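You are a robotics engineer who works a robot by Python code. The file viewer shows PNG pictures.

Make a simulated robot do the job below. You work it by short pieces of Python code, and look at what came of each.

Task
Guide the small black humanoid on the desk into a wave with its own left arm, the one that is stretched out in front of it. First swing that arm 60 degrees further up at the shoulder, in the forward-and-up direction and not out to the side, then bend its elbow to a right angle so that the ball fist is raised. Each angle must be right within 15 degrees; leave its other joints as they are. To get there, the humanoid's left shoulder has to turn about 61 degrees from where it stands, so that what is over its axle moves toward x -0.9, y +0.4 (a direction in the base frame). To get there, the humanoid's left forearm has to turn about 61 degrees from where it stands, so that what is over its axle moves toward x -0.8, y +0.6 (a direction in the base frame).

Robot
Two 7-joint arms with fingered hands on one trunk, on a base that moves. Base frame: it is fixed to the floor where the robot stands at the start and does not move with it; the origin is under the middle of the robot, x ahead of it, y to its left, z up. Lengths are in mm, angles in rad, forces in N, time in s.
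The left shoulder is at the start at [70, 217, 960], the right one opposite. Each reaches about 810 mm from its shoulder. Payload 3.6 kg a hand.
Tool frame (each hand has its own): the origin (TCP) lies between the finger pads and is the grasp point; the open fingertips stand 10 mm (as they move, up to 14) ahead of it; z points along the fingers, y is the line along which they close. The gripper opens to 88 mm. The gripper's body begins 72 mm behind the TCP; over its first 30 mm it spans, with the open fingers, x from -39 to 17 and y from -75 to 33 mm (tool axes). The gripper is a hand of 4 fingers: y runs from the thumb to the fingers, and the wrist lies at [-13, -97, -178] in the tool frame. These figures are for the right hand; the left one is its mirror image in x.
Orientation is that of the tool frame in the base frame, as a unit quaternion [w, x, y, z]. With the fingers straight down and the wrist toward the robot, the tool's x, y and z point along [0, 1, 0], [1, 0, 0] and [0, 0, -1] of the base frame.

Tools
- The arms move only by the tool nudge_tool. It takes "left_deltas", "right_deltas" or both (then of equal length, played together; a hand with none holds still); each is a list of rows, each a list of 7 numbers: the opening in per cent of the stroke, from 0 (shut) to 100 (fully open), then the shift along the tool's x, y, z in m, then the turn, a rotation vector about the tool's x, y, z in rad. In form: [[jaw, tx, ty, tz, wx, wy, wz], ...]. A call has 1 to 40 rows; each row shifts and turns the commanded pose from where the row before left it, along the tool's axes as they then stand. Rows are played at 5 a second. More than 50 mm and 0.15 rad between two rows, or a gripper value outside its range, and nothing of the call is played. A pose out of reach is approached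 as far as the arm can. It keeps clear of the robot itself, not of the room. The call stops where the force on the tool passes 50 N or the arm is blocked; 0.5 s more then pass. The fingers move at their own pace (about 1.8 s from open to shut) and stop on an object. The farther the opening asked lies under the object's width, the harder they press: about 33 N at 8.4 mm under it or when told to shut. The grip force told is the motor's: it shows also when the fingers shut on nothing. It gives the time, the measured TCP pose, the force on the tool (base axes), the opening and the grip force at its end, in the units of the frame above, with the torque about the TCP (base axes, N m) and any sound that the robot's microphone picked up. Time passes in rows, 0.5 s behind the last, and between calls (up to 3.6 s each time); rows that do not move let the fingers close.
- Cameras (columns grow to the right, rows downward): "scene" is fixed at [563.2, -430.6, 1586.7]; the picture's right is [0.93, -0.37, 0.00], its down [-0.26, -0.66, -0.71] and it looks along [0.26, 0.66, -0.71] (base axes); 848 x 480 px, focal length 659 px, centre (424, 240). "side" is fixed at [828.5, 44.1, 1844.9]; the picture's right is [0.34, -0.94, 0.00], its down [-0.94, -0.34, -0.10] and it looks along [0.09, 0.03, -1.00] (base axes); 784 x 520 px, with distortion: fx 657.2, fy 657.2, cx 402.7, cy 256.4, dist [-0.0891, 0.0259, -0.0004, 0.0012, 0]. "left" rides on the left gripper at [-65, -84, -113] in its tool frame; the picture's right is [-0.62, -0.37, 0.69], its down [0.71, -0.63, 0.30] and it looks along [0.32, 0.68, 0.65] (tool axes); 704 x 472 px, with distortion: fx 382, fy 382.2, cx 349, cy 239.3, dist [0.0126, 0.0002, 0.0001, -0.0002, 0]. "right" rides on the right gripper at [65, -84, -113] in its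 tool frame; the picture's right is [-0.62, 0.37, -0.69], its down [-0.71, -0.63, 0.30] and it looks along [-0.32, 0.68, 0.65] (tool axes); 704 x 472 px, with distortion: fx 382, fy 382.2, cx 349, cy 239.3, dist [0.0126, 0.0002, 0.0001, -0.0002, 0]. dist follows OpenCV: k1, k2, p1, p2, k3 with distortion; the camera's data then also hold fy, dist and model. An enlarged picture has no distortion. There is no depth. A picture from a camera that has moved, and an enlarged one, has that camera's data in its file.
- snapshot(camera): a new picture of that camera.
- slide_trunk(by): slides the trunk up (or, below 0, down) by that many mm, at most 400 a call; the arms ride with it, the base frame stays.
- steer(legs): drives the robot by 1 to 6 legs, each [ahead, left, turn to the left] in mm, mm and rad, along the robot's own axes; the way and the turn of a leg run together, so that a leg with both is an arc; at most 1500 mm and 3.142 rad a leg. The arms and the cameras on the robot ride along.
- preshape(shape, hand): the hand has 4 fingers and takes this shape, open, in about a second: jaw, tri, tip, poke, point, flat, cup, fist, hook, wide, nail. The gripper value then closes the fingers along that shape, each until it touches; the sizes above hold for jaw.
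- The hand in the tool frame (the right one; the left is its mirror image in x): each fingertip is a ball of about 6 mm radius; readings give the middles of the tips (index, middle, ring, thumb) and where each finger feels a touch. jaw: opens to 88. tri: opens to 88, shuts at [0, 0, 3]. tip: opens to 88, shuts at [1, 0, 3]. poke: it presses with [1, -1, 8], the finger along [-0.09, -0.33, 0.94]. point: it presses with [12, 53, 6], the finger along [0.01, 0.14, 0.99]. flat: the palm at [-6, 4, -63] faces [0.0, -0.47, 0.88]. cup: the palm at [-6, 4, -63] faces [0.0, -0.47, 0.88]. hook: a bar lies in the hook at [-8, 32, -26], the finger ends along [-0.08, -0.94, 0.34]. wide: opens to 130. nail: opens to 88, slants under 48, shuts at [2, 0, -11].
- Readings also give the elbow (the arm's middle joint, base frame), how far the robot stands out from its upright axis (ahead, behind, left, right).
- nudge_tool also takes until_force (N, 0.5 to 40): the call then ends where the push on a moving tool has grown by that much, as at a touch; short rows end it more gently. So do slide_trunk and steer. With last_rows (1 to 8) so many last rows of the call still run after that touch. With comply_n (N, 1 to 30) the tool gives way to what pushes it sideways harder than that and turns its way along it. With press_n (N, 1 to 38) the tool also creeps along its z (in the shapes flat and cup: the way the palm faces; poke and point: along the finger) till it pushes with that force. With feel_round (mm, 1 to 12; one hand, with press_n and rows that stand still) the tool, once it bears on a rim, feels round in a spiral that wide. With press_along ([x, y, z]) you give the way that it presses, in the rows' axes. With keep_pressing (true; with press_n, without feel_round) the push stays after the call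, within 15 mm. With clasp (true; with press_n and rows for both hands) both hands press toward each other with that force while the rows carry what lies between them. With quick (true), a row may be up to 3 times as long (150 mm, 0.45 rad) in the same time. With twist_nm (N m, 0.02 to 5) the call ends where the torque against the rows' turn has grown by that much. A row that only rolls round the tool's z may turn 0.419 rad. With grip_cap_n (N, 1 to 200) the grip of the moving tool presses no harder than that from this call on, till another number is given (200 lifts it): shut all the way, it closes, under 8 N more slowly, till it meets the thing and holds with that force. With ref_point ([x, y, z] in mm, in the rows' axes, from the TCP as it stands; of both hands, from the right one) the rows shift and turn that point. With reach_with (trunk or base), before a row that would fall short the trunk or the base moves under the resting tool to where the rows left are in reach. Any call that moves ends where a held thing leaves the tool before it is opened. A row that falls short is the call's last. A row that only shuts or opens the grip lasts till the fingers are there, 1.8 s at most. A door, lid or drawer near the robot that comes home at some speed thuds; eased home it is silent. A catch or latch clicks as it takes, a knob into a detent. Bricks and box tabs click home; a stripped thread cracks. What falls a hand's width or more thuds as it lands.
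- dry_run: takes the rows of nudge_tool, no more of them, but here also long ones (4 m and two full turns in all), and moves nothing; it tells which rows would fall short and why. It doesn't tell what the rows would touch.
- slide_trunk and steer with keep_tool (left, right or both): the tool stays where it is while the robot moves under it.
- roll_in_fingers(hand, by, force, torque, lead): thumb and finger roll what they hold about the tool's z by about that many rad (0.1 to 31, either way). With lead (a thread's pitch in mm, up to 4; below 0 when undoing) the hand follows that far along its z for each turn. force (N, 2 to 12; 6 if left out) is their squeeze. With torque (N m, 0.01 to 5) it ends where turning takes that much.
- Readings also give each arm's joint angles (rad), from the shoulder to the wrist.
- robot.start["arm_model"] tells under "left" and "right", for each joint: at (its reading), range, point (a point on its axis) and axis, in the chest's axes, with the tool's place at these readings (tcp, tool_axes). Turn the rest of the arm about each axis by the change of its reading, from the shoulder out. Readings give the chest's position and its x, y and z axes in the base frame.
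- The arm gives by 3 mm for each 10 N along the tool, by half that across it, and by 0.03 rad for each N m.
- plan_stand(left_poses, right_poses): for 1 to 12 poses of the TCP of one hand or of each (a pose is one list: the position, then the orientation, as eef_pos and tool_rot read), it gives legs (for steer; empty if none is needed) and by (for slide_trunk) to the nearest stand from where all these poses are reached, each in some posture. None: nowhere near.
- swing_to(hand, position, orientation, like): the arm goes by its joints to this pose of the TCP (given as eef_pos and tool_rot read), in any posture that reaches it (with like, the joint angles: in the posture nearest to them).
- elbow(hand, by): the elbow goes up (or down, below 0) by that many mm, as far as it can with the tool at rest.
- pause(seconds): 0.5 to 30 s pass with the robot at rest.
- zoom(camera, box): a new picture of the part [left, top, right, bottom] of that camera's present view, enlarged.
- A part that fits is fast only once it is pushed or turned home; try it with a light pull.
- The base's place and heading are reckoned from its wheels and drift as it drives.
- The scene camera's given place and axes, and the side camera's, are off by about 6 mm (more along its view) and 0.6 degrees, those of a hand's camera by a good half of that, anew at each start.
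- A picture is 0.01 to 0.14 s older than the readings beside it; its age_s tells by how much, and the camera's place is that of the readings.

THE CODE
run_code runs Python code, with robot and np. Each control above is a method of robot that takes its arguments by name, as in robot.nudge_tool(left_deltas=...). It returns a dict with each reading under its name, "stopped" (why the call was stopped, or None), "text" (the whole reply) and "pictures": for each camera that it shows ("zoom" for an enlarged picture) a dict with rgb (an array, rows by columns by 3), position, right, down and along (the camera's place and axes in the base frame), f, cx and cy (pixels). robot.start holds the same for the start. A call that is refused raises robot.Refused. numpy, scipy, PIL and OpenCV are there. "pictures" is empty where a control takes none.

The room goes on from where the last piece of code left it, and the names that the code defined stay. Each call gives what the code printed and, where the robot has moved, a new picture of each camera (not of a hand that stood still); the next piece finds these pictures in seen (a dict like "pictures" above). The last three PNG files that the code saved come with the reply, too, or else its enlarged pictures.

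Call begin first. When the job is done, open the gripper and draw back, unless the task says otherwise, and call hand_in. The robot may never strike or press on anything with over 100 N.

Request:
begin()

```text
The code runs in /workdir/runs/start0.
time_s: 0.0
left_eef_pos: [488.1, 291.3, 1058.1]
left_tool_rot: [0.0, 0.707, 0.708, 0.001]
left_force: [-0.1, -0.2, 0.6]
left_moment: [-0.02, -0.01, 0.01]
left_finger_gap: 87.9
left_grasp_force: 0.0
left_shape: jaw
left_fingertips: [[-5.1, 49.7, 1.8], [9.4, 50.2, 2.2], [23.7, 49.9, 0.6], [0.2, -50.0, 0.9]]
left_joint angles: [1.489, 0.918, -0.55, 1.745, 1.19, -2.011, 0.52]
left_elbow: [250.7, 428.3, 972.8]
right_eef_pos: [562.5, -112.0, 1073.3]
right_tool_rot: [0.0, 0.707, 0.707, 0.0]
right_force: [-0.4, 0.9, -1.2]
right_moment: [0.0, -0.01, 0.0]
right_finger_gap: 87.6
right_grasp_force: 0.1
right_shape: jaw
right_fingertips: [[5.3, 49.9, 1.8], [-8.1, 49.7, 3.1], [-23.3, 50.3, 0.2], [-0.6, -49.8, 1.0]]
right_joint angles: [1.95, 0.52, -1.196, 1.377, -1.848, 1.754, -2.354]
right_elbow: [301.1, -330.7, 1062.3]
trunk travel left (down, up): [-450.0, 490.0]
robot x, y, heading: [-0.5, -1.8, -0.002]
stands out: [628.0, 319.0, 506.0, 408.0]
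chest position: [0.3, -0.1, 959.8]
chest axes: [[1.0, 0.0, 0.0], [0.0, 1.0, 0.0], [0.0, 0.0, 1.0]]
at 0 s; pictures: scene, right, left, side
```

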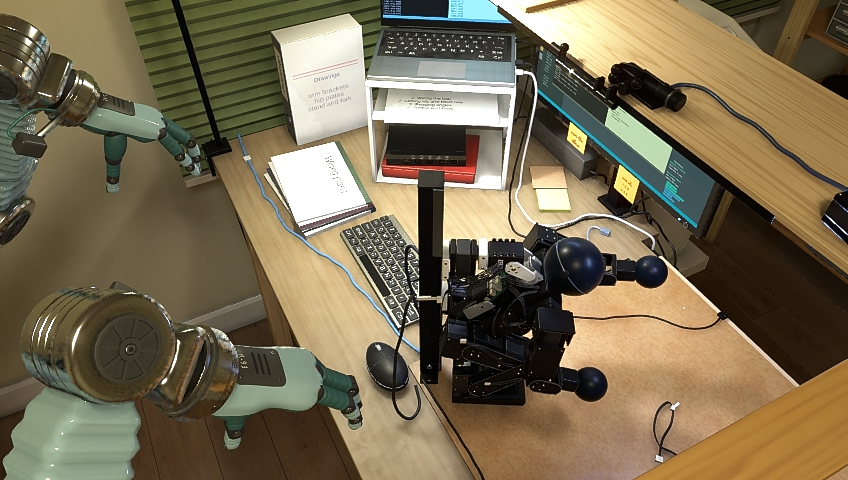

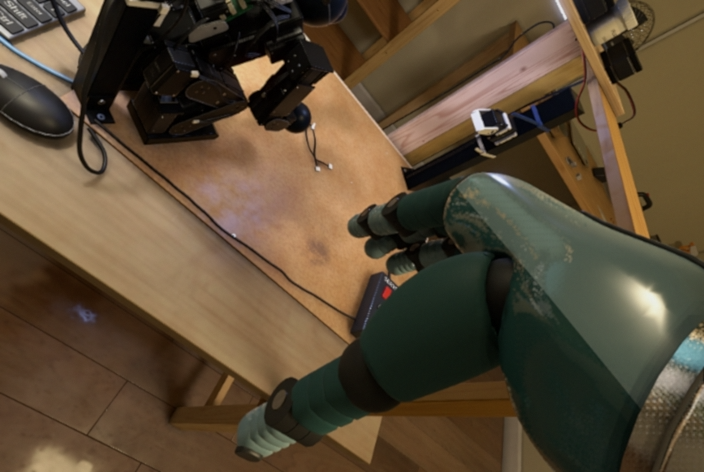

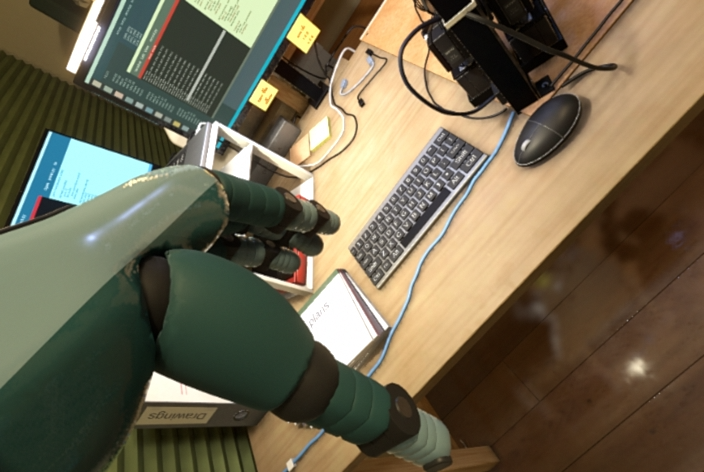

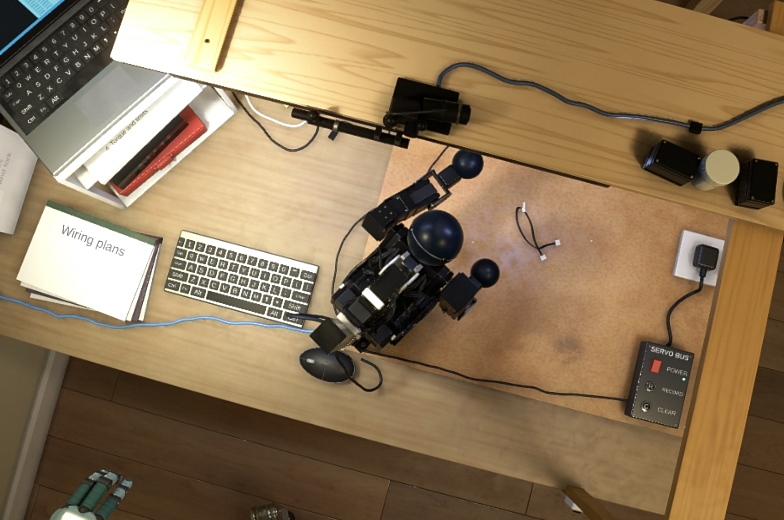

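```python
from PIL import Image
import numpy as np, cv2
print(robot.start.keys())
print(robot.start['arm_model'])
z1=robot.zoom(camera='scene',box=[400,160,700,430])
z2=robot.zoom(camera='side',box=[290,120,530,380])
z3=robot.zoom(camera='side',box=[350,130,500,260])
for i,z in enumerate([z1,z2,z3]):
    p=z['pictures']['zoom']; print({k:v for k,v in p.items() if k!='rgb'},p['rgb'].shape)
    Image.fromarray(p['rgb']).save(f'z{i}.png')
```

```text
dict_keys(['stopped', 'text', 'time_s', 'left_eef_pos', 'left_tool_rot', 'left_force', 'left_moment', 'left_finger_gap', 'left_grasp_force', 'left_shape', 'left_fingertips', 'left_joint angles', 'left_elbow', 'right_eef_pos', 'right_tool_rot', 'right_force', 'right_moment', 'right_finger_gap', 'right_grasp_force', 'right_shape', 'right_fingertips', 'right_joint angles', 'right_elbow', 'trunk travel left (down, up)', 'robot x, y, heading', 'stands out', 'chest position', 'chest axes', 'pictures', 'arm_model'])
{'left': {'at': [1.48894, 0.91787, -0.54978, 1.74481, 1.19101, -2.0101, 0.52063], 'range': [[-1.15192, 2.96706], [-0.40143, 2.56563], [-2.56563, 2.56563], [0.03491, 2.51327], [-2.86234, 2.86234], [-2.00713, 2.00713], [-3.00197, 3.00197]], 'point': [[70.0, 149.2, 0.0], [70.0, 217.2, 0.0], [120.4, 283.2, -4.1], [251.9, 428.1, 10.0], [310.1, 402.8, 96.6], [391.6, 304.0, 274.9], [424.7, 304.0, 230.9]], 'axis': [[0.0, -1.0, 0.0], [0.0818, 0.0, 0.9966], [-0.6055, -0.7943, 0.0497], [0.6322, -0.518, -0.5761], [-0.3712, 0.4501, -0.8121], [-0.3971, -0.8676, -0.2993], [-0.6017, -0.0001, 0.7987]], 'slides': [False, False, False, False, False, False, False], 'tcp': [488.5, 291.4, 97.0], 'tool_axes': [[-0.0001, 1.0, 0.0], [1.0, 0.0001, -0.0001], [-0.0001, 0.0, -1.0]]}, 'right': {'at': [1.94866, 0.51993, -1.19555, 1.37672, -1.84778, 1.75423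, -2.35393], 'range': [[-1.15192, 2.96706], [-0.40143, 2.56563], [-2.56563, 2.56563], [0.03491, 2.51327], [-2.86234, 2.86234], [-2.00713, 2.00713], [-3.00197, 3.00197]], 'point': [[70.0, -149.2, 0.0], [70.0, -217.2, 0.0], [137.1, -258.5, 26.6], [302.2, -331.4, 103.7], [369.5, -278.2, 168.1], [467.1, -125.3, 291.8], [500.1, -125.3, 247.8]], 'axis': [[0.0, -1.0, 0.0], [0.369, 0.0, -0.9294], [0.8066, -0.4968, 0.3202], [-0.5125, -0.318, 0.7976], [0.4445, 0.6965, 0.5633], [-0.5665, 0.7057, -0.4255], [0.6011, 0.0007, -0.7991]], 'slides': [False, False, False, False, False, False, False], 'tcp': [563.8, -112.5, 113.9], 'tool_axes': [[-0.0002, 1.0, 0.0008], [1.0, 0.0002, -0.0008], [-0.0008, 0.0008, -1.0]]}}
{'position': array([ 563.2, -430.6, 1586.7]), 'right': array([ 0.9274, -0.374 ,  0.    ]), 'down': array([-0.2641, -0.655 , -0.708 ]), 'along': array([ 0.2648,  0.6566, -0.7063]), 'f': 1172.3, 'cx': 200.0, 'cy': 142.2, 'age_s': 0.083} (480, 848, 3)
{'position': array([ 828.5,   44.1, 1844.9]), 'right': array([ 0.3418, -0.9398,  0.    ]), 'down': array([-0.9352, -0.3401, -0.0989]), 'along': array([ 0.0929,  0.0338, -0.9951]), 'f': 1307.2, 'cx': 377.4, 'cy': 273.0, 'age_s': 0.075} (521, 784, 3)
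{'position': array([ 828.5,   44.1, 1844.9]), 'right': array([ 0.3418, -0.9398,  0.    ]), 'down': array([-0.9352, -0.3401, -0.0989]), 'along': array([ 0.0929,  0.0338, -0.9951]), 'f': 2619.6, 'cx': 302.7, 'cy': 506.2, 'age_s': 0.075} (521, 784, 3)
at 0 s; pictures: z0.png, z1.png, z2.png
```

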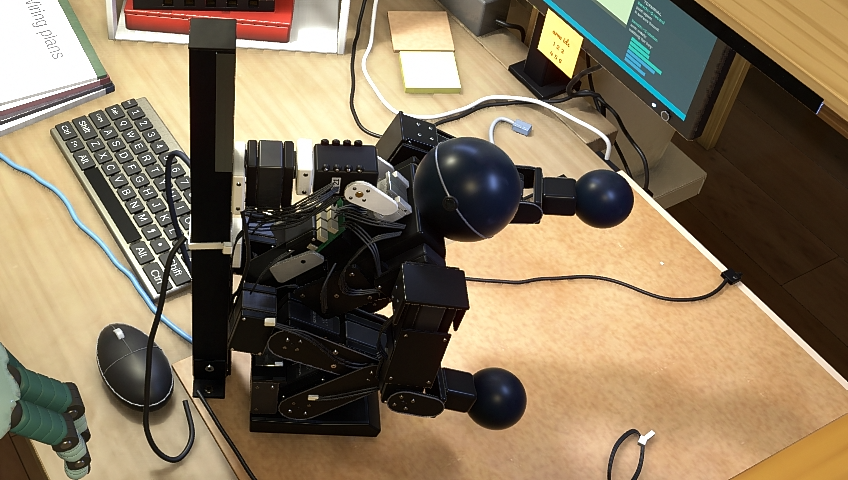

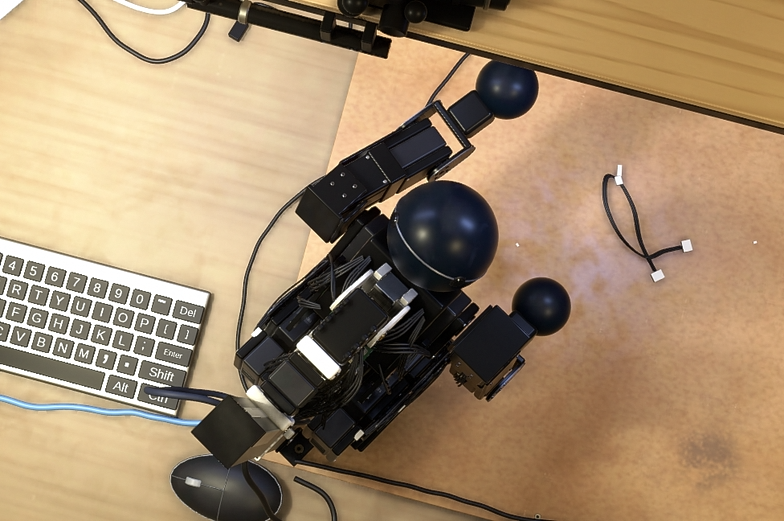

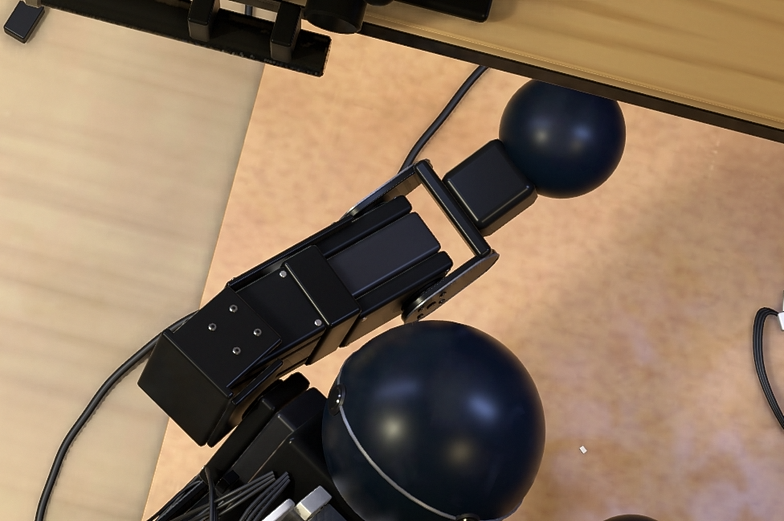

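```python
def ray(p,u,v):
    if 'dist' in p and p.get('dist') is not None:
        K=np.array([[p['f'],0,p['cx']],[0,p.get('fy',p['f']),p['cy']],[0,0,1.]])
        x,y=cv2.undistortPoints(np.array([[[u,v]]],float),K,np.array(p['dist'],float))[0,0]
    else:
        x,y=(u-p['cx'])/p['f'],(v-p['cy'])/p['f']
    d=np.array(p['along'])+x*np.array(p['right'])+y*np.array(p['down'])
    return np.array(p['position'],float),d/np.linalg.norm(d)
def tri(*obs):
    A=np.zeros((3,3));b=np.zeros(3);R=[]
    for p,u,v in obs:
        o,d=ray(p,u,v);M=np.eye(3)-np.outer(d,d);A+=M;b+=M@o;R.append((o,M))
    X=np.linalg.solve(A,b)
    return X,[round(float(np.linalg.norm(M@(X-o))),1) for o,M in R]
def proj(p,X):
    X=np.atleast_2d(np.array(X,float))-np.array(p['position'])
    c=np.stack([X@np.array(p['right']),X@np.array(p['down']),X@np.array(p['along'])],1)
    K=np.array([[p['f'],0,p['cx']],[0,p.get('fy',p['f']),p['cy']],[0,0,1.]])
    d=np.array(p['dist'],float) if p.get('dist') is not None else np.zeros(5)
    return cv2.projectPoints(c,np.zeros(3),np.zeros(3),K,d)[0][:,0]
def atz(p,u,v,z):
    o,d=ray(p,u,v);return o+d*(z-o[2])/d[2]
def save(p,name,gamma=1.0,s=1):
    im=(255*(p['rgb']/255.)**gamma).astype(np.uint8)
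    if s!=1: im=cv2.resize(im,None,fx=s,fy=s,interpolation=cv2.INTER_CUBIC)
    Image.fromarray(im).save(name)
def zoom(cam,box):
    return robot.zoom(camera=cam,box=box)['pictures']['zoom']
S0=robot.start['pictures']
print({k:v for k,v in S0['side'].items() if k!='rgb'})
Z0,Z1,Z2=[z['pictures']['zoom'] for z in (z1,z2,z3)]
print('lfist',tri((Z0,604,199),(Z2,562,135)))
print('head',tri((Z0,468,189),(Z1,443,236)))
print('rfist',tri((Z0,496,398),(Z1,541,306)))
Za=zoom('scene',[515,210,675,310]); save(Za,'a.png',0.55)
Zb=zoom('side',[355,145,490,245]); save(Zb,'b.png',0.55)
Zc=zoom('scene',[430,200,620,410]); save(Zc,'c.png',0.55)
```

```text
{'position': array([ 828.5,   44.1, 1844.9]), 'right': array([ 0.3418, -0.9398,  0.    ]), 'down': array([-0.9352, -0.3401, -0.0989]), 'along': array([ 0.0929,  0.0338, -0.9951]), 'f': 657.2, 'cx': 402.7, 'cy': 256.4, 'fy': 657.2, 'dist': array([-0.0891,  0.0259, -0.0004,  0.0012,  0.    ]), 'model': 'radial', 'age_s': 0.075}
lfist (array([1082.95254685,   29.35977927,  904.55276487]), [7.1, 7.1])
head (array([955.50629111,  37.33857346, 959.84297001]), [6.2, 6.2])
rfist (array([949.19218891, -54.65881719, 821.83755564]), [6.9, 6.9])
at 0 s; pictures: a.png, b.png, c.png
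```

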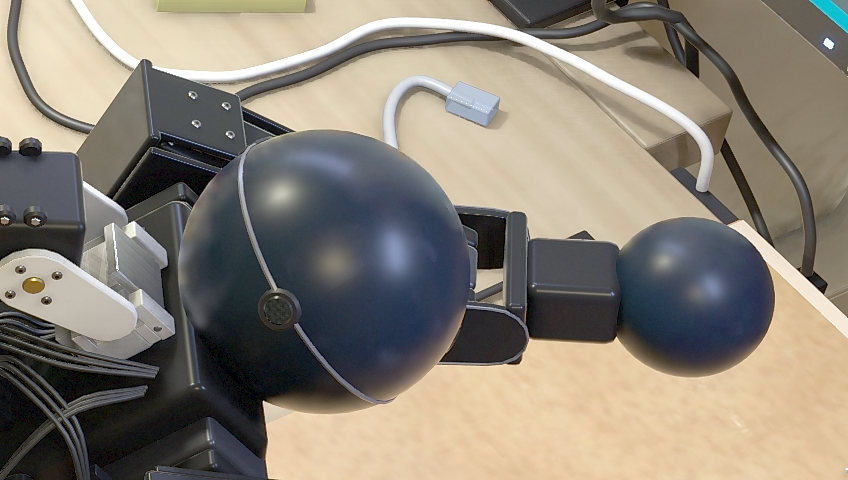

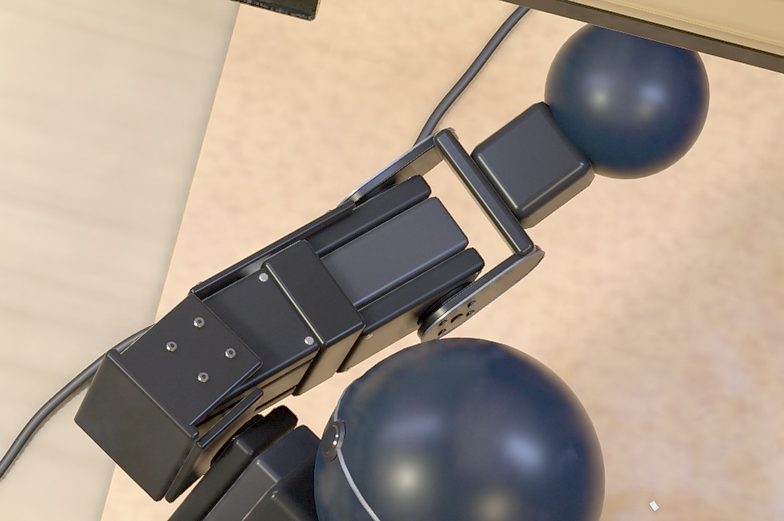

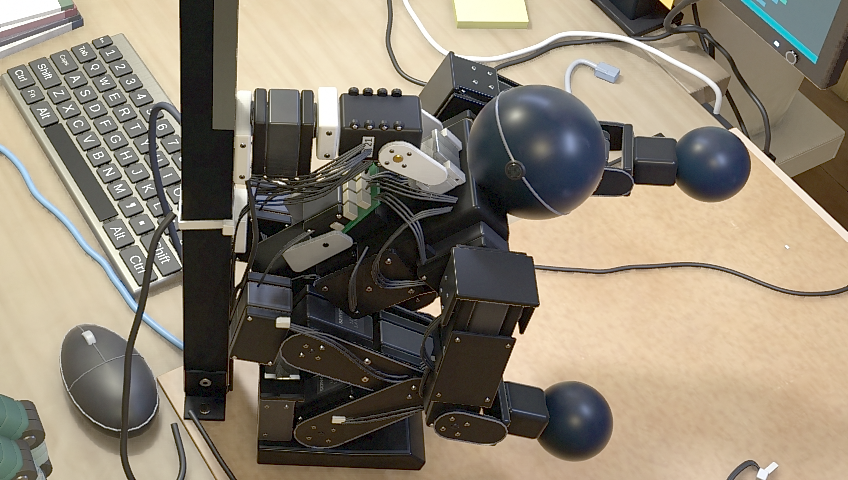

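```python
Zd=zoom('scene',[480,0,848,300]); save(Zd,'a.png',0.7)
Ze=zoom('side',[210,40,540,260]); save(Ze,'b.png',0.7)
Zf=zoom('right',[40,0,400,220]); save(Zf,'c.png',0.55)
```

```text
at 0 s; pictures: a.png, b.png, c.png
```

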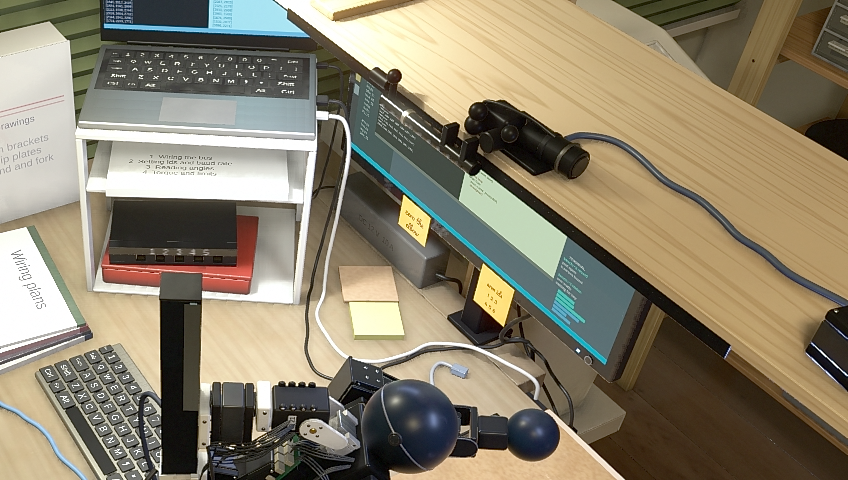

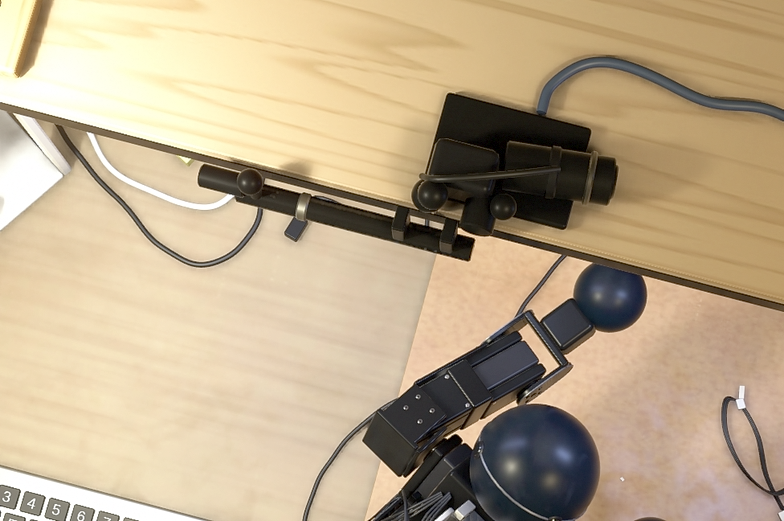

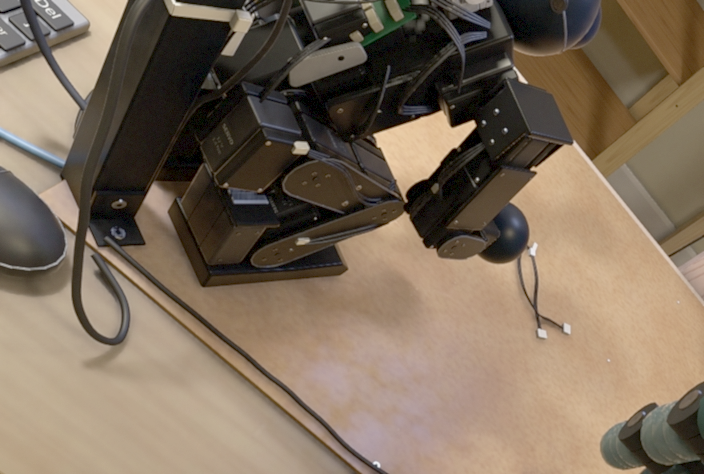

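```python
print('knob bar',tri((Zd,394,76),(Ze,249,182)))
print('bar end',tri((Zd,473,169),(Ze,470,250)))
print('cam knob',tri((Zd,510,133),(Ze,503,206)))
print('shelf strip end',tri((Zd,729,351),(S0['side'],608,186)))
print('post top',tri((Z0,212,33),(Z1,227,431)))
print('conn',tri((Z0,647,437),(Z1,619,174),(Zf,533,250)))
print('speck',tri((Z0,662,263),(Z1,517,244)))
print('postbolt',tri((Z0,209,389),(Z1,299,448),(Zf,118,233)))
print('postbolt',tri((Z0,209,389),(Zf,118,233)))
print('rfist',tri((Z0,496,398),(Z1,541,306),(Zf,498,232)))
print('screws',[tri((Za,*a),(Zb,*b)) for a,b in [((192,95),(199,322)),((226,105),(230,353)),((230,134),(203,377)),((196,124),(171,346))]])
print('screws',[tri((Za,*a),(Zb,*b)) for a,b in [((192,95),(171,346)),((226,105),(199,322)),((230,134),(230,353)),((196,124),(203,377))]])
print('laptop corner',tri((Zd,315,137),(S0['side'],88,190)))
for u,v in [(112,60),(240,92),(400,133),(608,186),(780,226)]:
    print(u,v,atz(S0['side'],u,v,1180).round())
print('desk edge',[atz(S0['side'],u,v,720).round() for u,v in [(0,335),(300,420),(600,502)]])
print('wood bar',tri((S0['scene'],640,479),(S0['side'],690,420)))
```

```text
knob bar (array([1002.96432608,  204.06779891, 1175.20047934]), [4.6, 4.6])
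bar end (array([1014.16767949,  102.09736199, 1149.41602374]), [4.5, 4.5])
cam knob (array([1030.04086025,   91.96548267, 1181.6773021 ]), [5.1, 5.1])
shelf strip end (array([1047.69395606, -120.37536329, 1146.82825671]), [6.6, 6.6])
post top (array([ 788.05097922,  116.98566291, 1097.55554558]), [4.1, 4.1])
conn (array([1091.07274004,  -89.64865319,  727.75138397]), [7.6, 7.3, 2.2])
speck (array([1000.10169768,  -45.88287379,  965.84982272]), [53.4, 53.4])
postbolt (array([775.30063535,  89.46248644, 727.73200401]), [5.5, 6.7, 2.1])
postbolt (array([781.56540341,  90.92009891, 719.60549614]), [1.4, 1.4])
rfist (array([949.44415882, -54.8888036 , 819.19016353]), [7.2, 6.9, 1.6])
screws [(array([969.83482431, 120.59792898, 945.22332593]), [0.6, 0.6]), (array([966.91053412, 106.98408509, 954.90647878]), [4.8, 4.8]), (array([964.92032183, 109.28861096, 942.67678621]), [10.5, 10.5]), (array([968.07304286, 123.49478146, 932.00115946]), [6.5, 6.5])]
screws [(array([965.35047679, 122.76925409, 945.40605755]), [5.6, 5.6]), (array([974.54063643, 118.22665989, 942.07010747]), [5.6, 5.6]), (array([969.59285298, 107.47532593, 941.88296973]), [5.7, 5.7]), (array([960.45179981, 111.83596036, 945.34504448]), [5.6, 5.6])]
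laptop corner (array([ 916.50815357,  348.60031204, 1115.42182864]), [105.8, 105.8])
112 60 [ 983.  433. 1180.]
240 92 [ 996.  288. 1180.]
400 133 [1011.  113. 1180.]
608 186 [1032. -108. 1180.]
780 226 [1056. -294. 1180.]
desk edge [array([560., 701., 720.]), array([613., 151., 720.]), array([ 655., -373.,  720.])]
wood bar (array([ 819.03745722, -288.81389618, 1100.56260099]), [18.2, 18.2])
at 0 s; pictures: none, as the robot has not moved
```

```python
from scipy.spatial.transform import Rotation as Rot
def q2R(q): return Rot.from_quat([q[1],q[2],q[3],q[0]]).as_matrix()
def R2q(R):
    q=Rot.from_matrix(R).as_quat(); return [float(q[3]),float(q[0]),float(q[1]),float(q[2])]
def unit(v): v=np.array(v,float); return v/np.linalg.norm(v)
ST=dict(robot.start)
def upd(r):
    for k,v in r.items():
        if k not in('pictures',): ST[k]=v
    return r
def pose(h): return np.array(ST[h+'_eef_pos'],float),q2R(ST[h+'_tool_rot'])
def rows_for(p,R,way,jaw,step=30,rstep=0.12):
    rows=[]
    for (p1,R1) in way:
        p1=np.array(p1,float)
        rv=Rot.from_matrix(R.T@R1).as_rotvec()
        n=int(max(1,np.ceil(np.linalg.norm(p1-p)/step),np.ceil(np.linalg.norm(rv)/rstep)))
        dp=(p1-p)/n
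        for i in range(n):
            rows.append([float(jaw)]+[float(x) for x in (R.T@dp)/1000]+[float(x) for x in rv/n])
            R=R@Rot.from_rotvec(rv/n).as_matrix()
        p=p1;R=R1
    return rows
def brief(r,h):
    print('stopped',r.get('stopped'),'| t',r.get('time_s'),'| pos',r[h+'_eef_pos'],'rot',r[h+'_tool_rot'],'F',r[h+'_force'],'M',r[h+'_moment'],'gap',r[h+'_finger_gap'],'grip',r[h+'_grasp_force'],'elbow',r[h+'_elbow'],'q',r[h+'_joint angles'],'chest',r['chest position'])
def go(h,way,jaw=100,step=30,rstep=0.12,**kw):
    p,R=pose(h); rows=rows_for(p,R,way,jaw,step,rstep)
    for i in range(0,len(rows),40):
        r=upd(robot.nudge_tool(**{h+'_deltas':rows[i:i+40]},**kw)); brief(r,h)
        if r['stopped']: print(r['text']);break
    return r
def dry(h,way,jaw=100,step=45,rstep=0.14):
    p,R=pose(h); rows=rows_for(p,R,way,jaw,step,rstep)
    r=robot.dry_run(**{h+'_deltas':rows[:40]}); print(len(rows),r['text']); return r
# camera in tool
CAM={}
for h in('left','right'):
    p,R=pose(h);c=S0[h]
    CAM[h]=(R.T@(c['position']-p),R.T@np.stack([c['right'],c['down'],c['along']],1))
    print(CAM[h])
print('monitor BR',atz(Zd,612,382,850),atz(Zd,612,382,900),atz(Zd,612,382,800))
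print('note1',tri((S0['scene'],577,139),(S0['left'],263,95)))
print('note2',tri((S0['scene'],627,185),(S0['left'],304,33)))
print('stand corner bottom',tri((S0['scene'],505,190),(S0['left'],312,174)))
print('stand corner top',tri((S0['scene'],515,88),(S0['side'],126,208)))
print('postit',tri((S0['scene'],553,200),(S0['left'],319,133)))
print('mouse',tri((S0['scene'],387,366),(S0['left'],548,130),(S0['side'],328,365)))
Zg=zoom('side',[480,160,784,520]); save(Zg,'a.png',0.8)
Zh=zoom('left',[60,0,420,240]); save(Zh,'b.png',0.7)
Zi=zoom('right',[340,0,704,260]); save(Zi,'c.png',0.7)
```

```text
(array([ -64.42682791,  -81.03266501, -112.3058371 ]), array([[-0.62045551,  0.71505958,  0.32210887],
       [-0.3705546 , -0.62931997,  0.68313137],
       [ 0.69120091,  0.30452045,  0.6553225 ]]))
(array([  61.9,  -81.8, -113. ]), array([[-0.619 , -0.715 , -0.325 ],
       [ 0.3691, -0.6301,  0.6832],
       [-0.6933,  0.303 ,  0.6539]]))
monitor BR [1246.84973109   92.9688602   850.        ] [1200.45026516   57.43412013  900.        ] [1293.24919703  128.50360027  800.        ]
note1 (array([1189.77276286,  376.85899233,  869.0766818 ]), [2.1, 2.1])
note2 (array([1202.61888865,  235.52969634,  864.2874044 ]), [0.6, 0.6])
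stand corner bottom (array([1090.22067338,  442.22417583,  726.47952205]), [1.8, 1.8])
stand corner top (array([ 906.43470496,  310.72906742, 1122.74445816]), [92.5, 92.5])
postit (array([1159.63179911,  373.60496517,  732.31025917]), [1.2, 1.2])
mouse (array([722.64039117, 132.87025001, 734.3795286 ]), [6.2, 0.9, 6.7])
at 0 s; pictures: a.png, b.png, c.png
```

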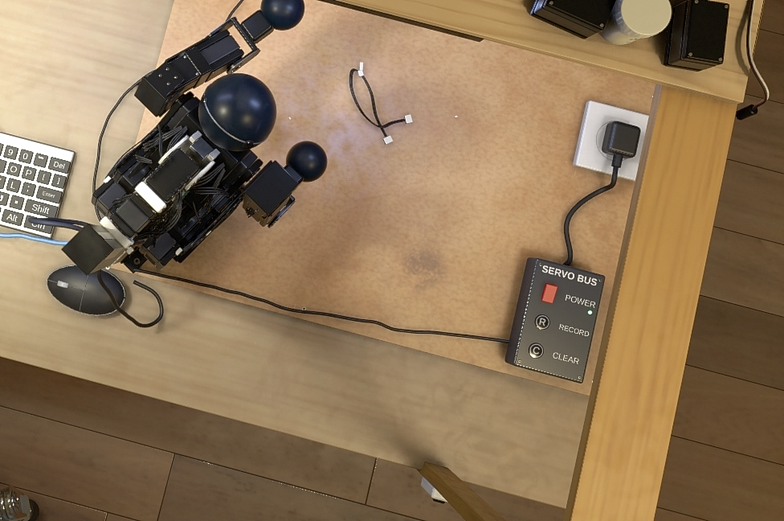

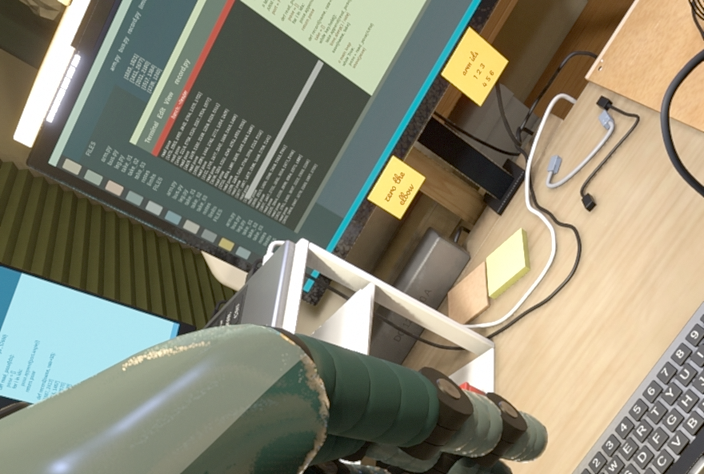

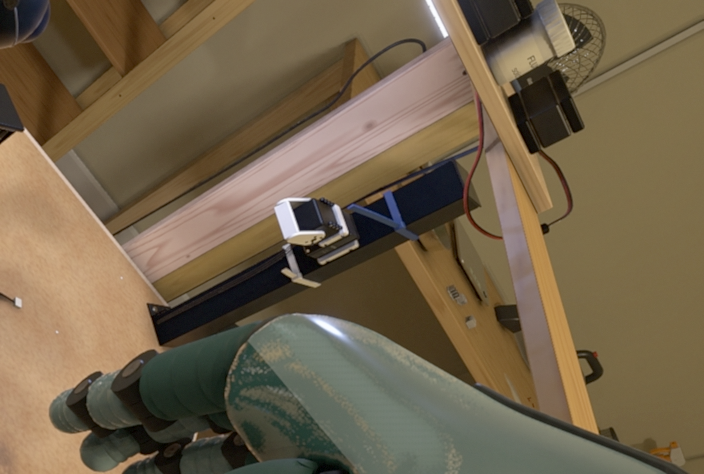

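```python
print('rail inner', [atz(S0['side'],u,v,1125).round() for u,v in [(733,220),(700,380),(671,515)]])
print('rail outer', [atz(S0['side'],u,v,1125).round() for u,v in [(776,232),(745,380),(722,515)]])
print('rail scene', [atz(S0['scene'],u,v,1125).round() for u,v in [(640,479),(847,362),(847,440),(790,479)]])
print('rail right cam', [atz(S0['right'],u,v,1125).round() for u,v in [(612,110),(650,230)]])
print('lamp pole', atz(S0['scene'],218,148,720), 'binder',atz(S0['scene'],297,145,720),atz(S0['scene'],367,126,720),'stand',atz(S0['scene'],375,182,720))
print('stand top', [ (atz(S0['scene'],515,85,z).round(),atz(S0['scene'],367,78,z).round()) for z in (900,930,950)])
fw=unit([0.9,-0.42,0]); lf=np.array([-fw[1],fw[0],0]); up=np.array([0,0,1.])
def Ryz(y,z):
    z=unit(z); y=np.array(y,float); y=unit(y-z*(y@z)); return np.stack([np.cross(y,z),y,z],1)
def hs(head,pitch=0,roll=0):
    # z heading (deg), pitch down (deg), roll about z (deg) from the handshake pose
    h=np.radians(head);pt=np.radians(pitch)
    z=np.array([np.cos(h)*np.cos(pt),np.sin(h)*np.cos(pt),-np.sin(pt)]); y=np.array([-np.sin(h),np.cos(h),0])
    return Ryz(y,z)@Rot.from_rotvec([0,0,np.radians(roll)]).as_matrix()
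print(hs(-100).round(2))
poses=[list(p)+R2q(R) for p,R in [([970,100,860],hs(-100)),([970,100,960],hs(-100)),([1010,60,1020],hs(-110,0,20)),([970,80,1020],hs(-110,0,-40)),([1000,250,900],hs(-100))]]
poses=[[float(x) for x in p] for p in poses]
r=robot.plan_stand(left_poses=poses); print(r['text'])
```

```text
rail inner [array([1062., -268., 1125.]), array([ 879., -286., 1125.]), array([ 730., -302., 1125.])]
rail outer [array([1066., -320., 1125.]), array([ 896., -335., 1125.]), array([ 748., -356., 1125.])]
rail scene [array([ 790., -288., 1125.]), array([1010., -268., 1125.]), array([ 954., -321., 1125.]), array([ 891., -329., 1125.])]
rail right cam [array([1382., -449., 1125.]), array([1061., -516., 1125.])]
lamp pole [580.20937679 803.17876434 720.        ] binder [741.37725145 749.76525467 720.        ] [905.030884   760.08712364 720.        ] stand [858.07483286 567.95666184 720.        ]
stand top [(array([1142.,  535.,  900.]), array([885., 666., 900.])), (array([1116.,  493.,  930.]), array([871., 618., 930.])), (array([1100.,  464.,  950.]), array([862., 586., 950.]))]
[[ 0.    0.98 -0.17]
 [ 0.   -0.17 -0.98]
 [-1.    0.    0.  ]]
legs: [[450.0, 0.0, 0.0]]
by: 0.0
at 0 s; pictures: scene, side
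```

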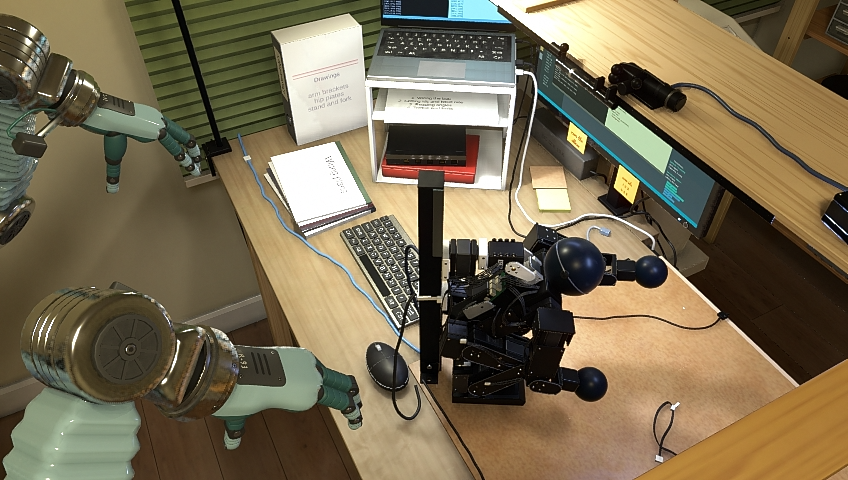

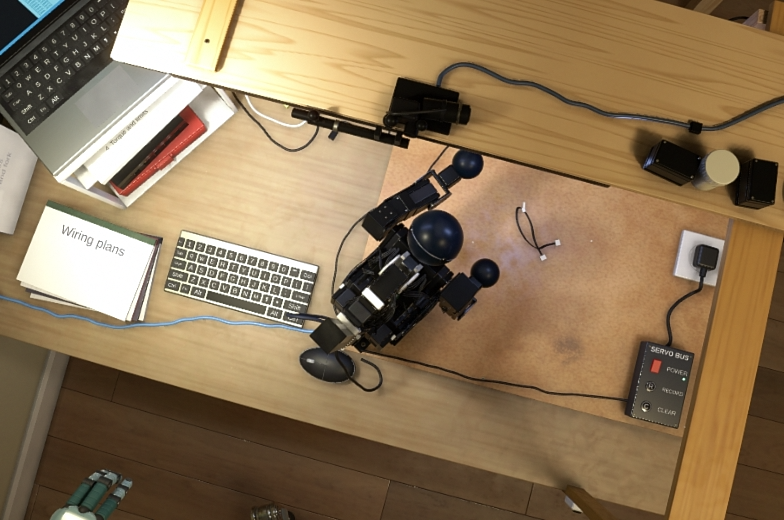

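```python
print('wall',[atz(S0['scene'],u,v,0).round() for u,v in [(0,415),(265,318)]])
print('desk corner',[atz(S0['scene'],u,v,720).round() for u,v in [(212,158),(365,479)]])
p,R=pose('right')
Rn=Rot.from_euler('z',-35,degrees=True).as_matrix()@R
dry('right',[([380,-150,1030],Rn)])
```

```text
wall [array([-149.,  853.,    0.]), array([583., 914.,   0.])]
desk corner [array([562., 773., 720.]), array([641., -23., 720.])]
5 every row is in reach
right fingertips at the last pose, as now bent (base frame): [[424.0, -174.0, 1028.0], [417.0, -187.0, 1027.0], [409.0, -198.0, 1030.0], [340.0, -122.0, 1030.0]]
at 0 s; pictures: scene, side
```

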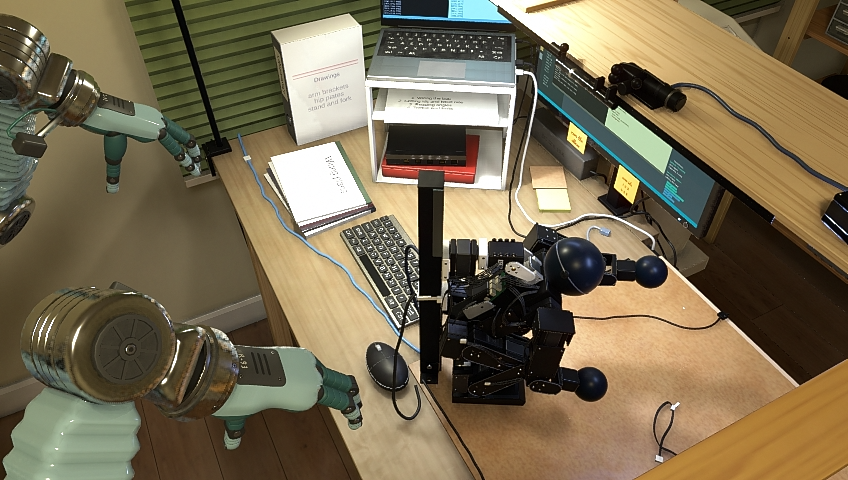

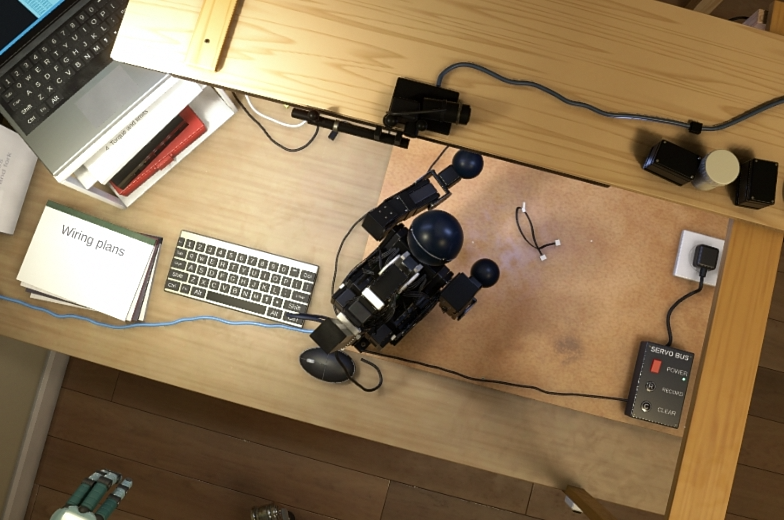

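```python
r=go('right',[([380,-150,1030],Rn)])
```

```text
stopped None | t 1.9 | pos [382.1, -151.1, 1029.6] rot [0.002, 0.888, 0.46, 0.002] F [1.0, -1.1, 0.0] M [0.04, -0.03, 0.01] gap 87.6 grip 0.0 elbow [184.4, -407.0, 1135.9] q [2.587, 0.827, -1.754, 2.094, -1.346, 1.888, -1.41] chest [-1.3, -0.4, 958.6]
at 2 s; pictures: scene, right, side
```

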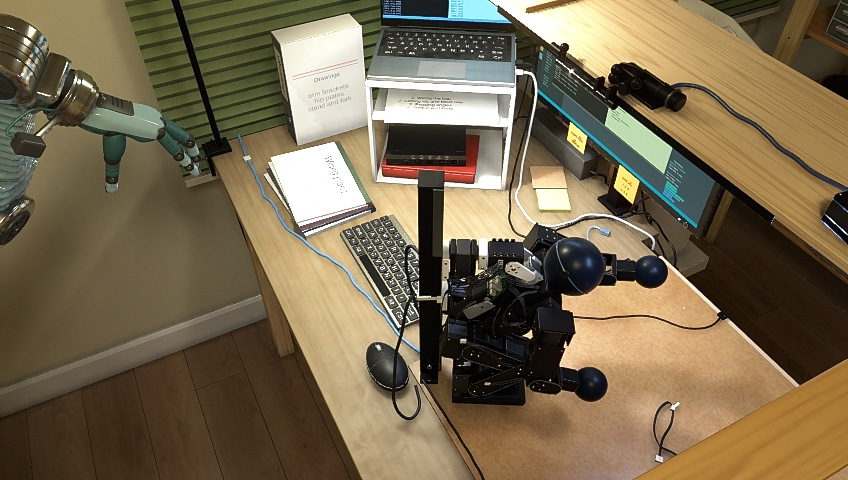

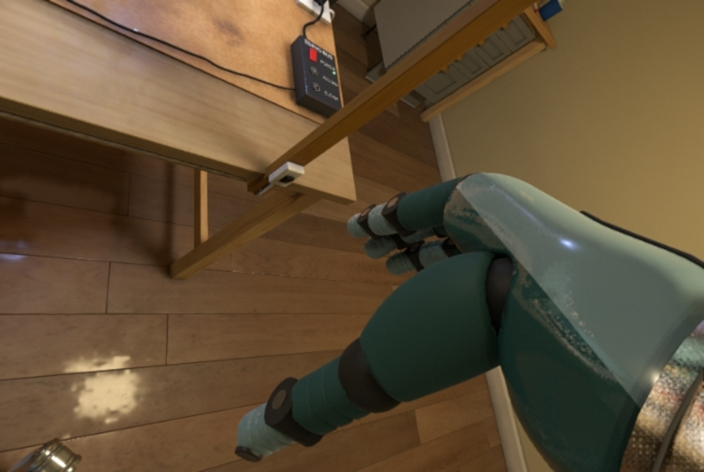

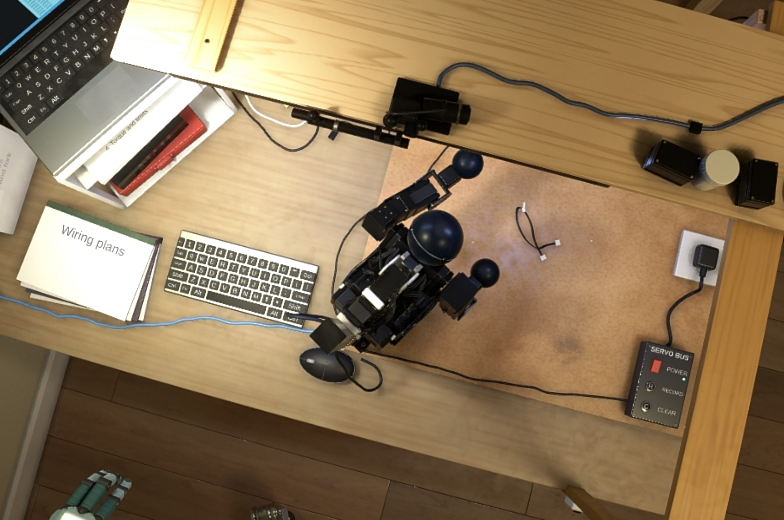

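```python
r=dry('left',[([470,230,1000],hs(-80))])
if 'every row is in reach' in r['text']:
    r=go('left',[([470,230,1000],hs(-80))])
    print(r['text'])
```

```text
12 every row is in reach
left fingertips at the last pose, as now bent (base frame): [[519.0, 236.0, 1004.0], [520.0, 235.0, 990.0], [520.0, 238.0, 976.0], [421.0, 220.0, 999.0]]
stopped None | t 5.1 | pos [470.2, 231.5, 998.6] rot [0.543, 0.453, 0.54, -0.456] F [-0.1, 0.1, 0.3] M [0.01, 0.0, 0.01] gap 87.9 grip 0.0 elbow [100.8, 424.8, 774.6] q [0.028, 0.794, 0.457, 2.21, 1.723, -0.881, 1.107] chest [-0.3, 0.9, 957.2]
time_s: 5.1
left_eef_pos: [470.2, 231.5, 998.6]
left_tool_rot: [0.543, 0.453, 0.54, -0.456]
left_force: [-0.1, 0.1, 0.3]
left_moment: [0.01, 0.0, 0.01]
left_finger_gap: 87.9
left_grasp_force: 0.0
left_shape: jaw
left_fingertips: [[-5.1, 49.7, 1.8], [9.4, 50.2, 2.2], [23.7, 49.9, 0.6], [0.2, -50.0, 0.9]]
left_joint angles: [0.028, 0.794, 0.457, 2.21, 1.723, -0.881, 1.107]
left_elbow: [100.8, 424.8, 774.6]
right_eef_pos: [381.8, -151.1, 1030.4]
right_tool_rot: [0.001, 0.887, 0.461, 0.001]
right_force: [0.4, -0.4, -1.2]
right_moment: [0.01, 0.01, 0.01]
right_finger_gap: 87.6
right_grasp_force: 0.0
right_shape: jaw
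right_fingertips: [[5.3, 49.9, 1.8], [-8.1, 49.7, 3.1], [-23.3, 50.3, 0.2], [-0.6, -49.8, 1.0]]
right_joint angles: [2.585, 0.824, -1.751, 2.086, -1.346, 1.892, -1.419]
right_elbow: [184.9, -401.8, 1133.0]
left joints allow a turn about the tool's z of: [3.665, -2.443]
trunk travel left (down, up): [-450.0, 490.0]
robot x, y, heading: [-0.5, -1.8, -0.002]
stands out: [531.0, 319.0, 495.0, 467.0]
chest position: [-0.3, 0.9, 957.2]
chest axes: [[1.0, 0.0, 0.0], [0.0, 1.0, -0.0001], [0.0, 0.0001, 1.0]]
at 5 s; pictures: scene, left, side
```

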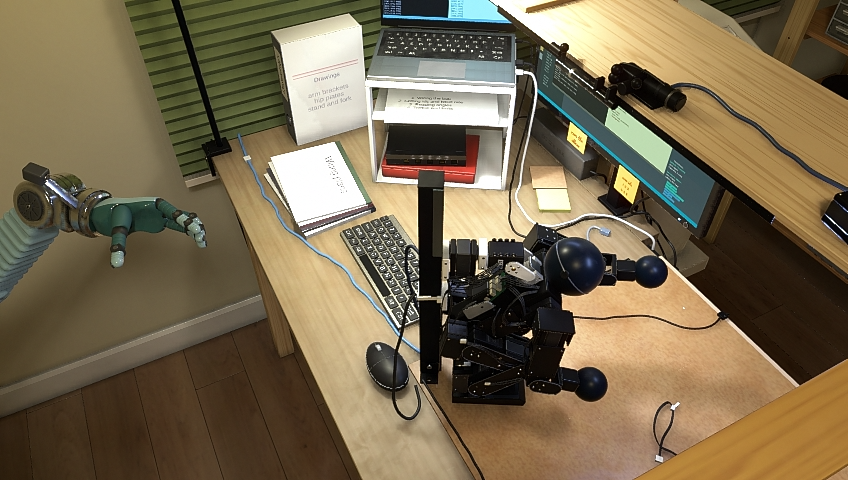

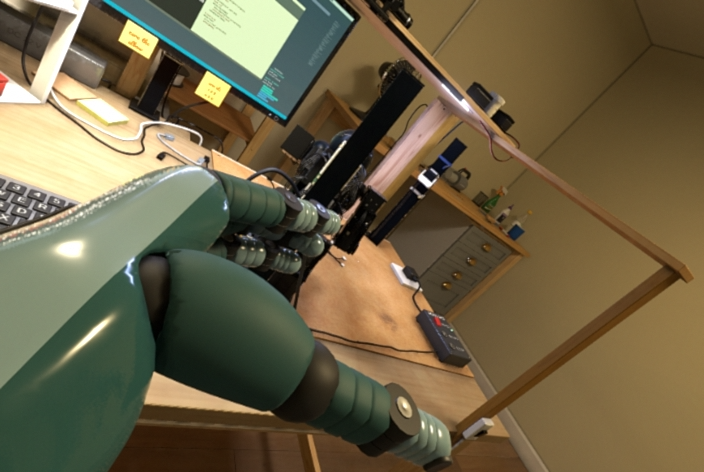

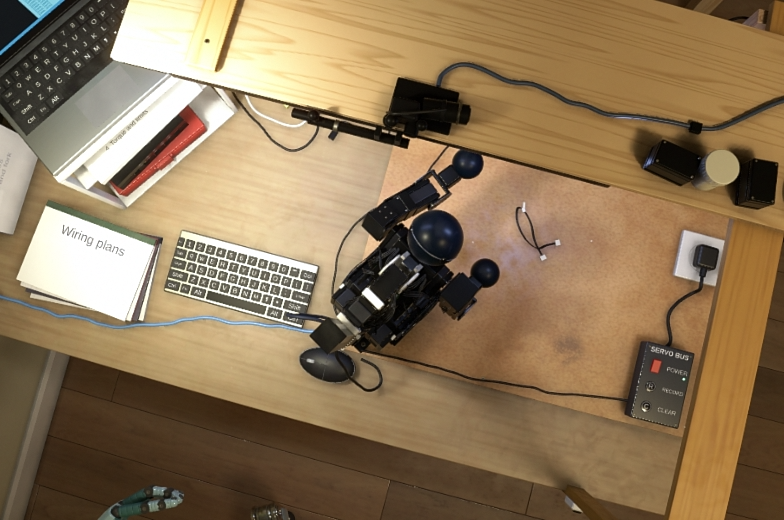

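```python
VIEWS=[S0['left'],seen['left']]
r=upd(robot.slide_trunk(by=100,keep_tool='left')); brief(r,'left')
r=upd(robot.elbow(hand='left',by=130)); brief(r,'left'); print(r['text'])
```

```text
stopped None | t 7.3 | pos [469.9, 229.7, 997.6] rot [0.542, 0.454, 0.541, -0.455] F [-0.4, -0.2, 0.0] M [0.02, 0.0, 0.0] gap 87.9 grip 0.1 elbow [52.6, 377.5, 832.4] q [-0.173, 0.579, 0.428, 2.182, 1.751, -0.873, 0.759] chest [0.3, -0.5, 1059.1]
stopped None | t 8.9 | pos [470.2, 230.0, 997.8] rot [0.543, 0.454, 0.541, -0.454] F [0.0, 0.1, -0.1] M [0.01, 0.0, 0.03] gap 87.9 grip 0.0 elbow [30.7, 479.1, 964.1] q [-0.628, 1.155, 0.548, 2.182, 2.581, -0.396, 0.236] chest [0.4, -0.4, 1058.8]
time_s: 8.9
left_eef_pos: [470.2, 230.0, 997.8]
left_tool_rot: [0.543, 0.454, 0.541, -0.454]
left_force: [0.0, 0.1, -0.1]
left_moment: [0.01, 0.0, 0.03]
left_finger_gap: 87.9
left_grasp_force: 0.0
left_shape: jaw
left_fingertips: [[-5.1, 49.7, 1.8], [9.4, 50.2, 2.2], [23.7, 49.9, 0.6], [0.2, -50.0, 0.9]]
left_joint angles: [-0.628, 1.155, 0.548, 2.182, 2.581, -0.396, 0.236]
left_elbow: [30.7, 479.1, 964.1]
right_eef_pos: [381.2, -151.3, 1129.7]
right_tool_rot: [0.001, 0.887, 0.461, 0.001]
right_force: [0.0, 0.1, -0.3]
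right_moment: [0.03, 0.02, 0.03]
right_finger_gap: 87.6
right_grasp_force: 0.1
right_shape: jaw
right_fingertips: [[5.3, 49.9, 1.8], [-8.1, 49.7, 3.1], [-23.3, 50.3, 0.2], [-0.6, -49.8, 1.0]]
right_joint angles: [2.585, 0.826, -1.754, 2.093, -1.346, 1.888, -1.412]
right_elbow: [183.1, -404.0, 1233.6]
trunk travel left (down, up): [-550.0, 390.0]
robot x, y, heading: [-0.5, -1.8, -0.002]
stands out: [531.0, 319.0, 549.0, 468.0]
chest position: [0.4, -0.4, 1058.8]
chest axes: [[1.0, 0.0, 0.0], [0.0, 1.0, 0.0], [0.0, 0.0, 1.0]]
at 9 s; pictures: scene, right, side
```

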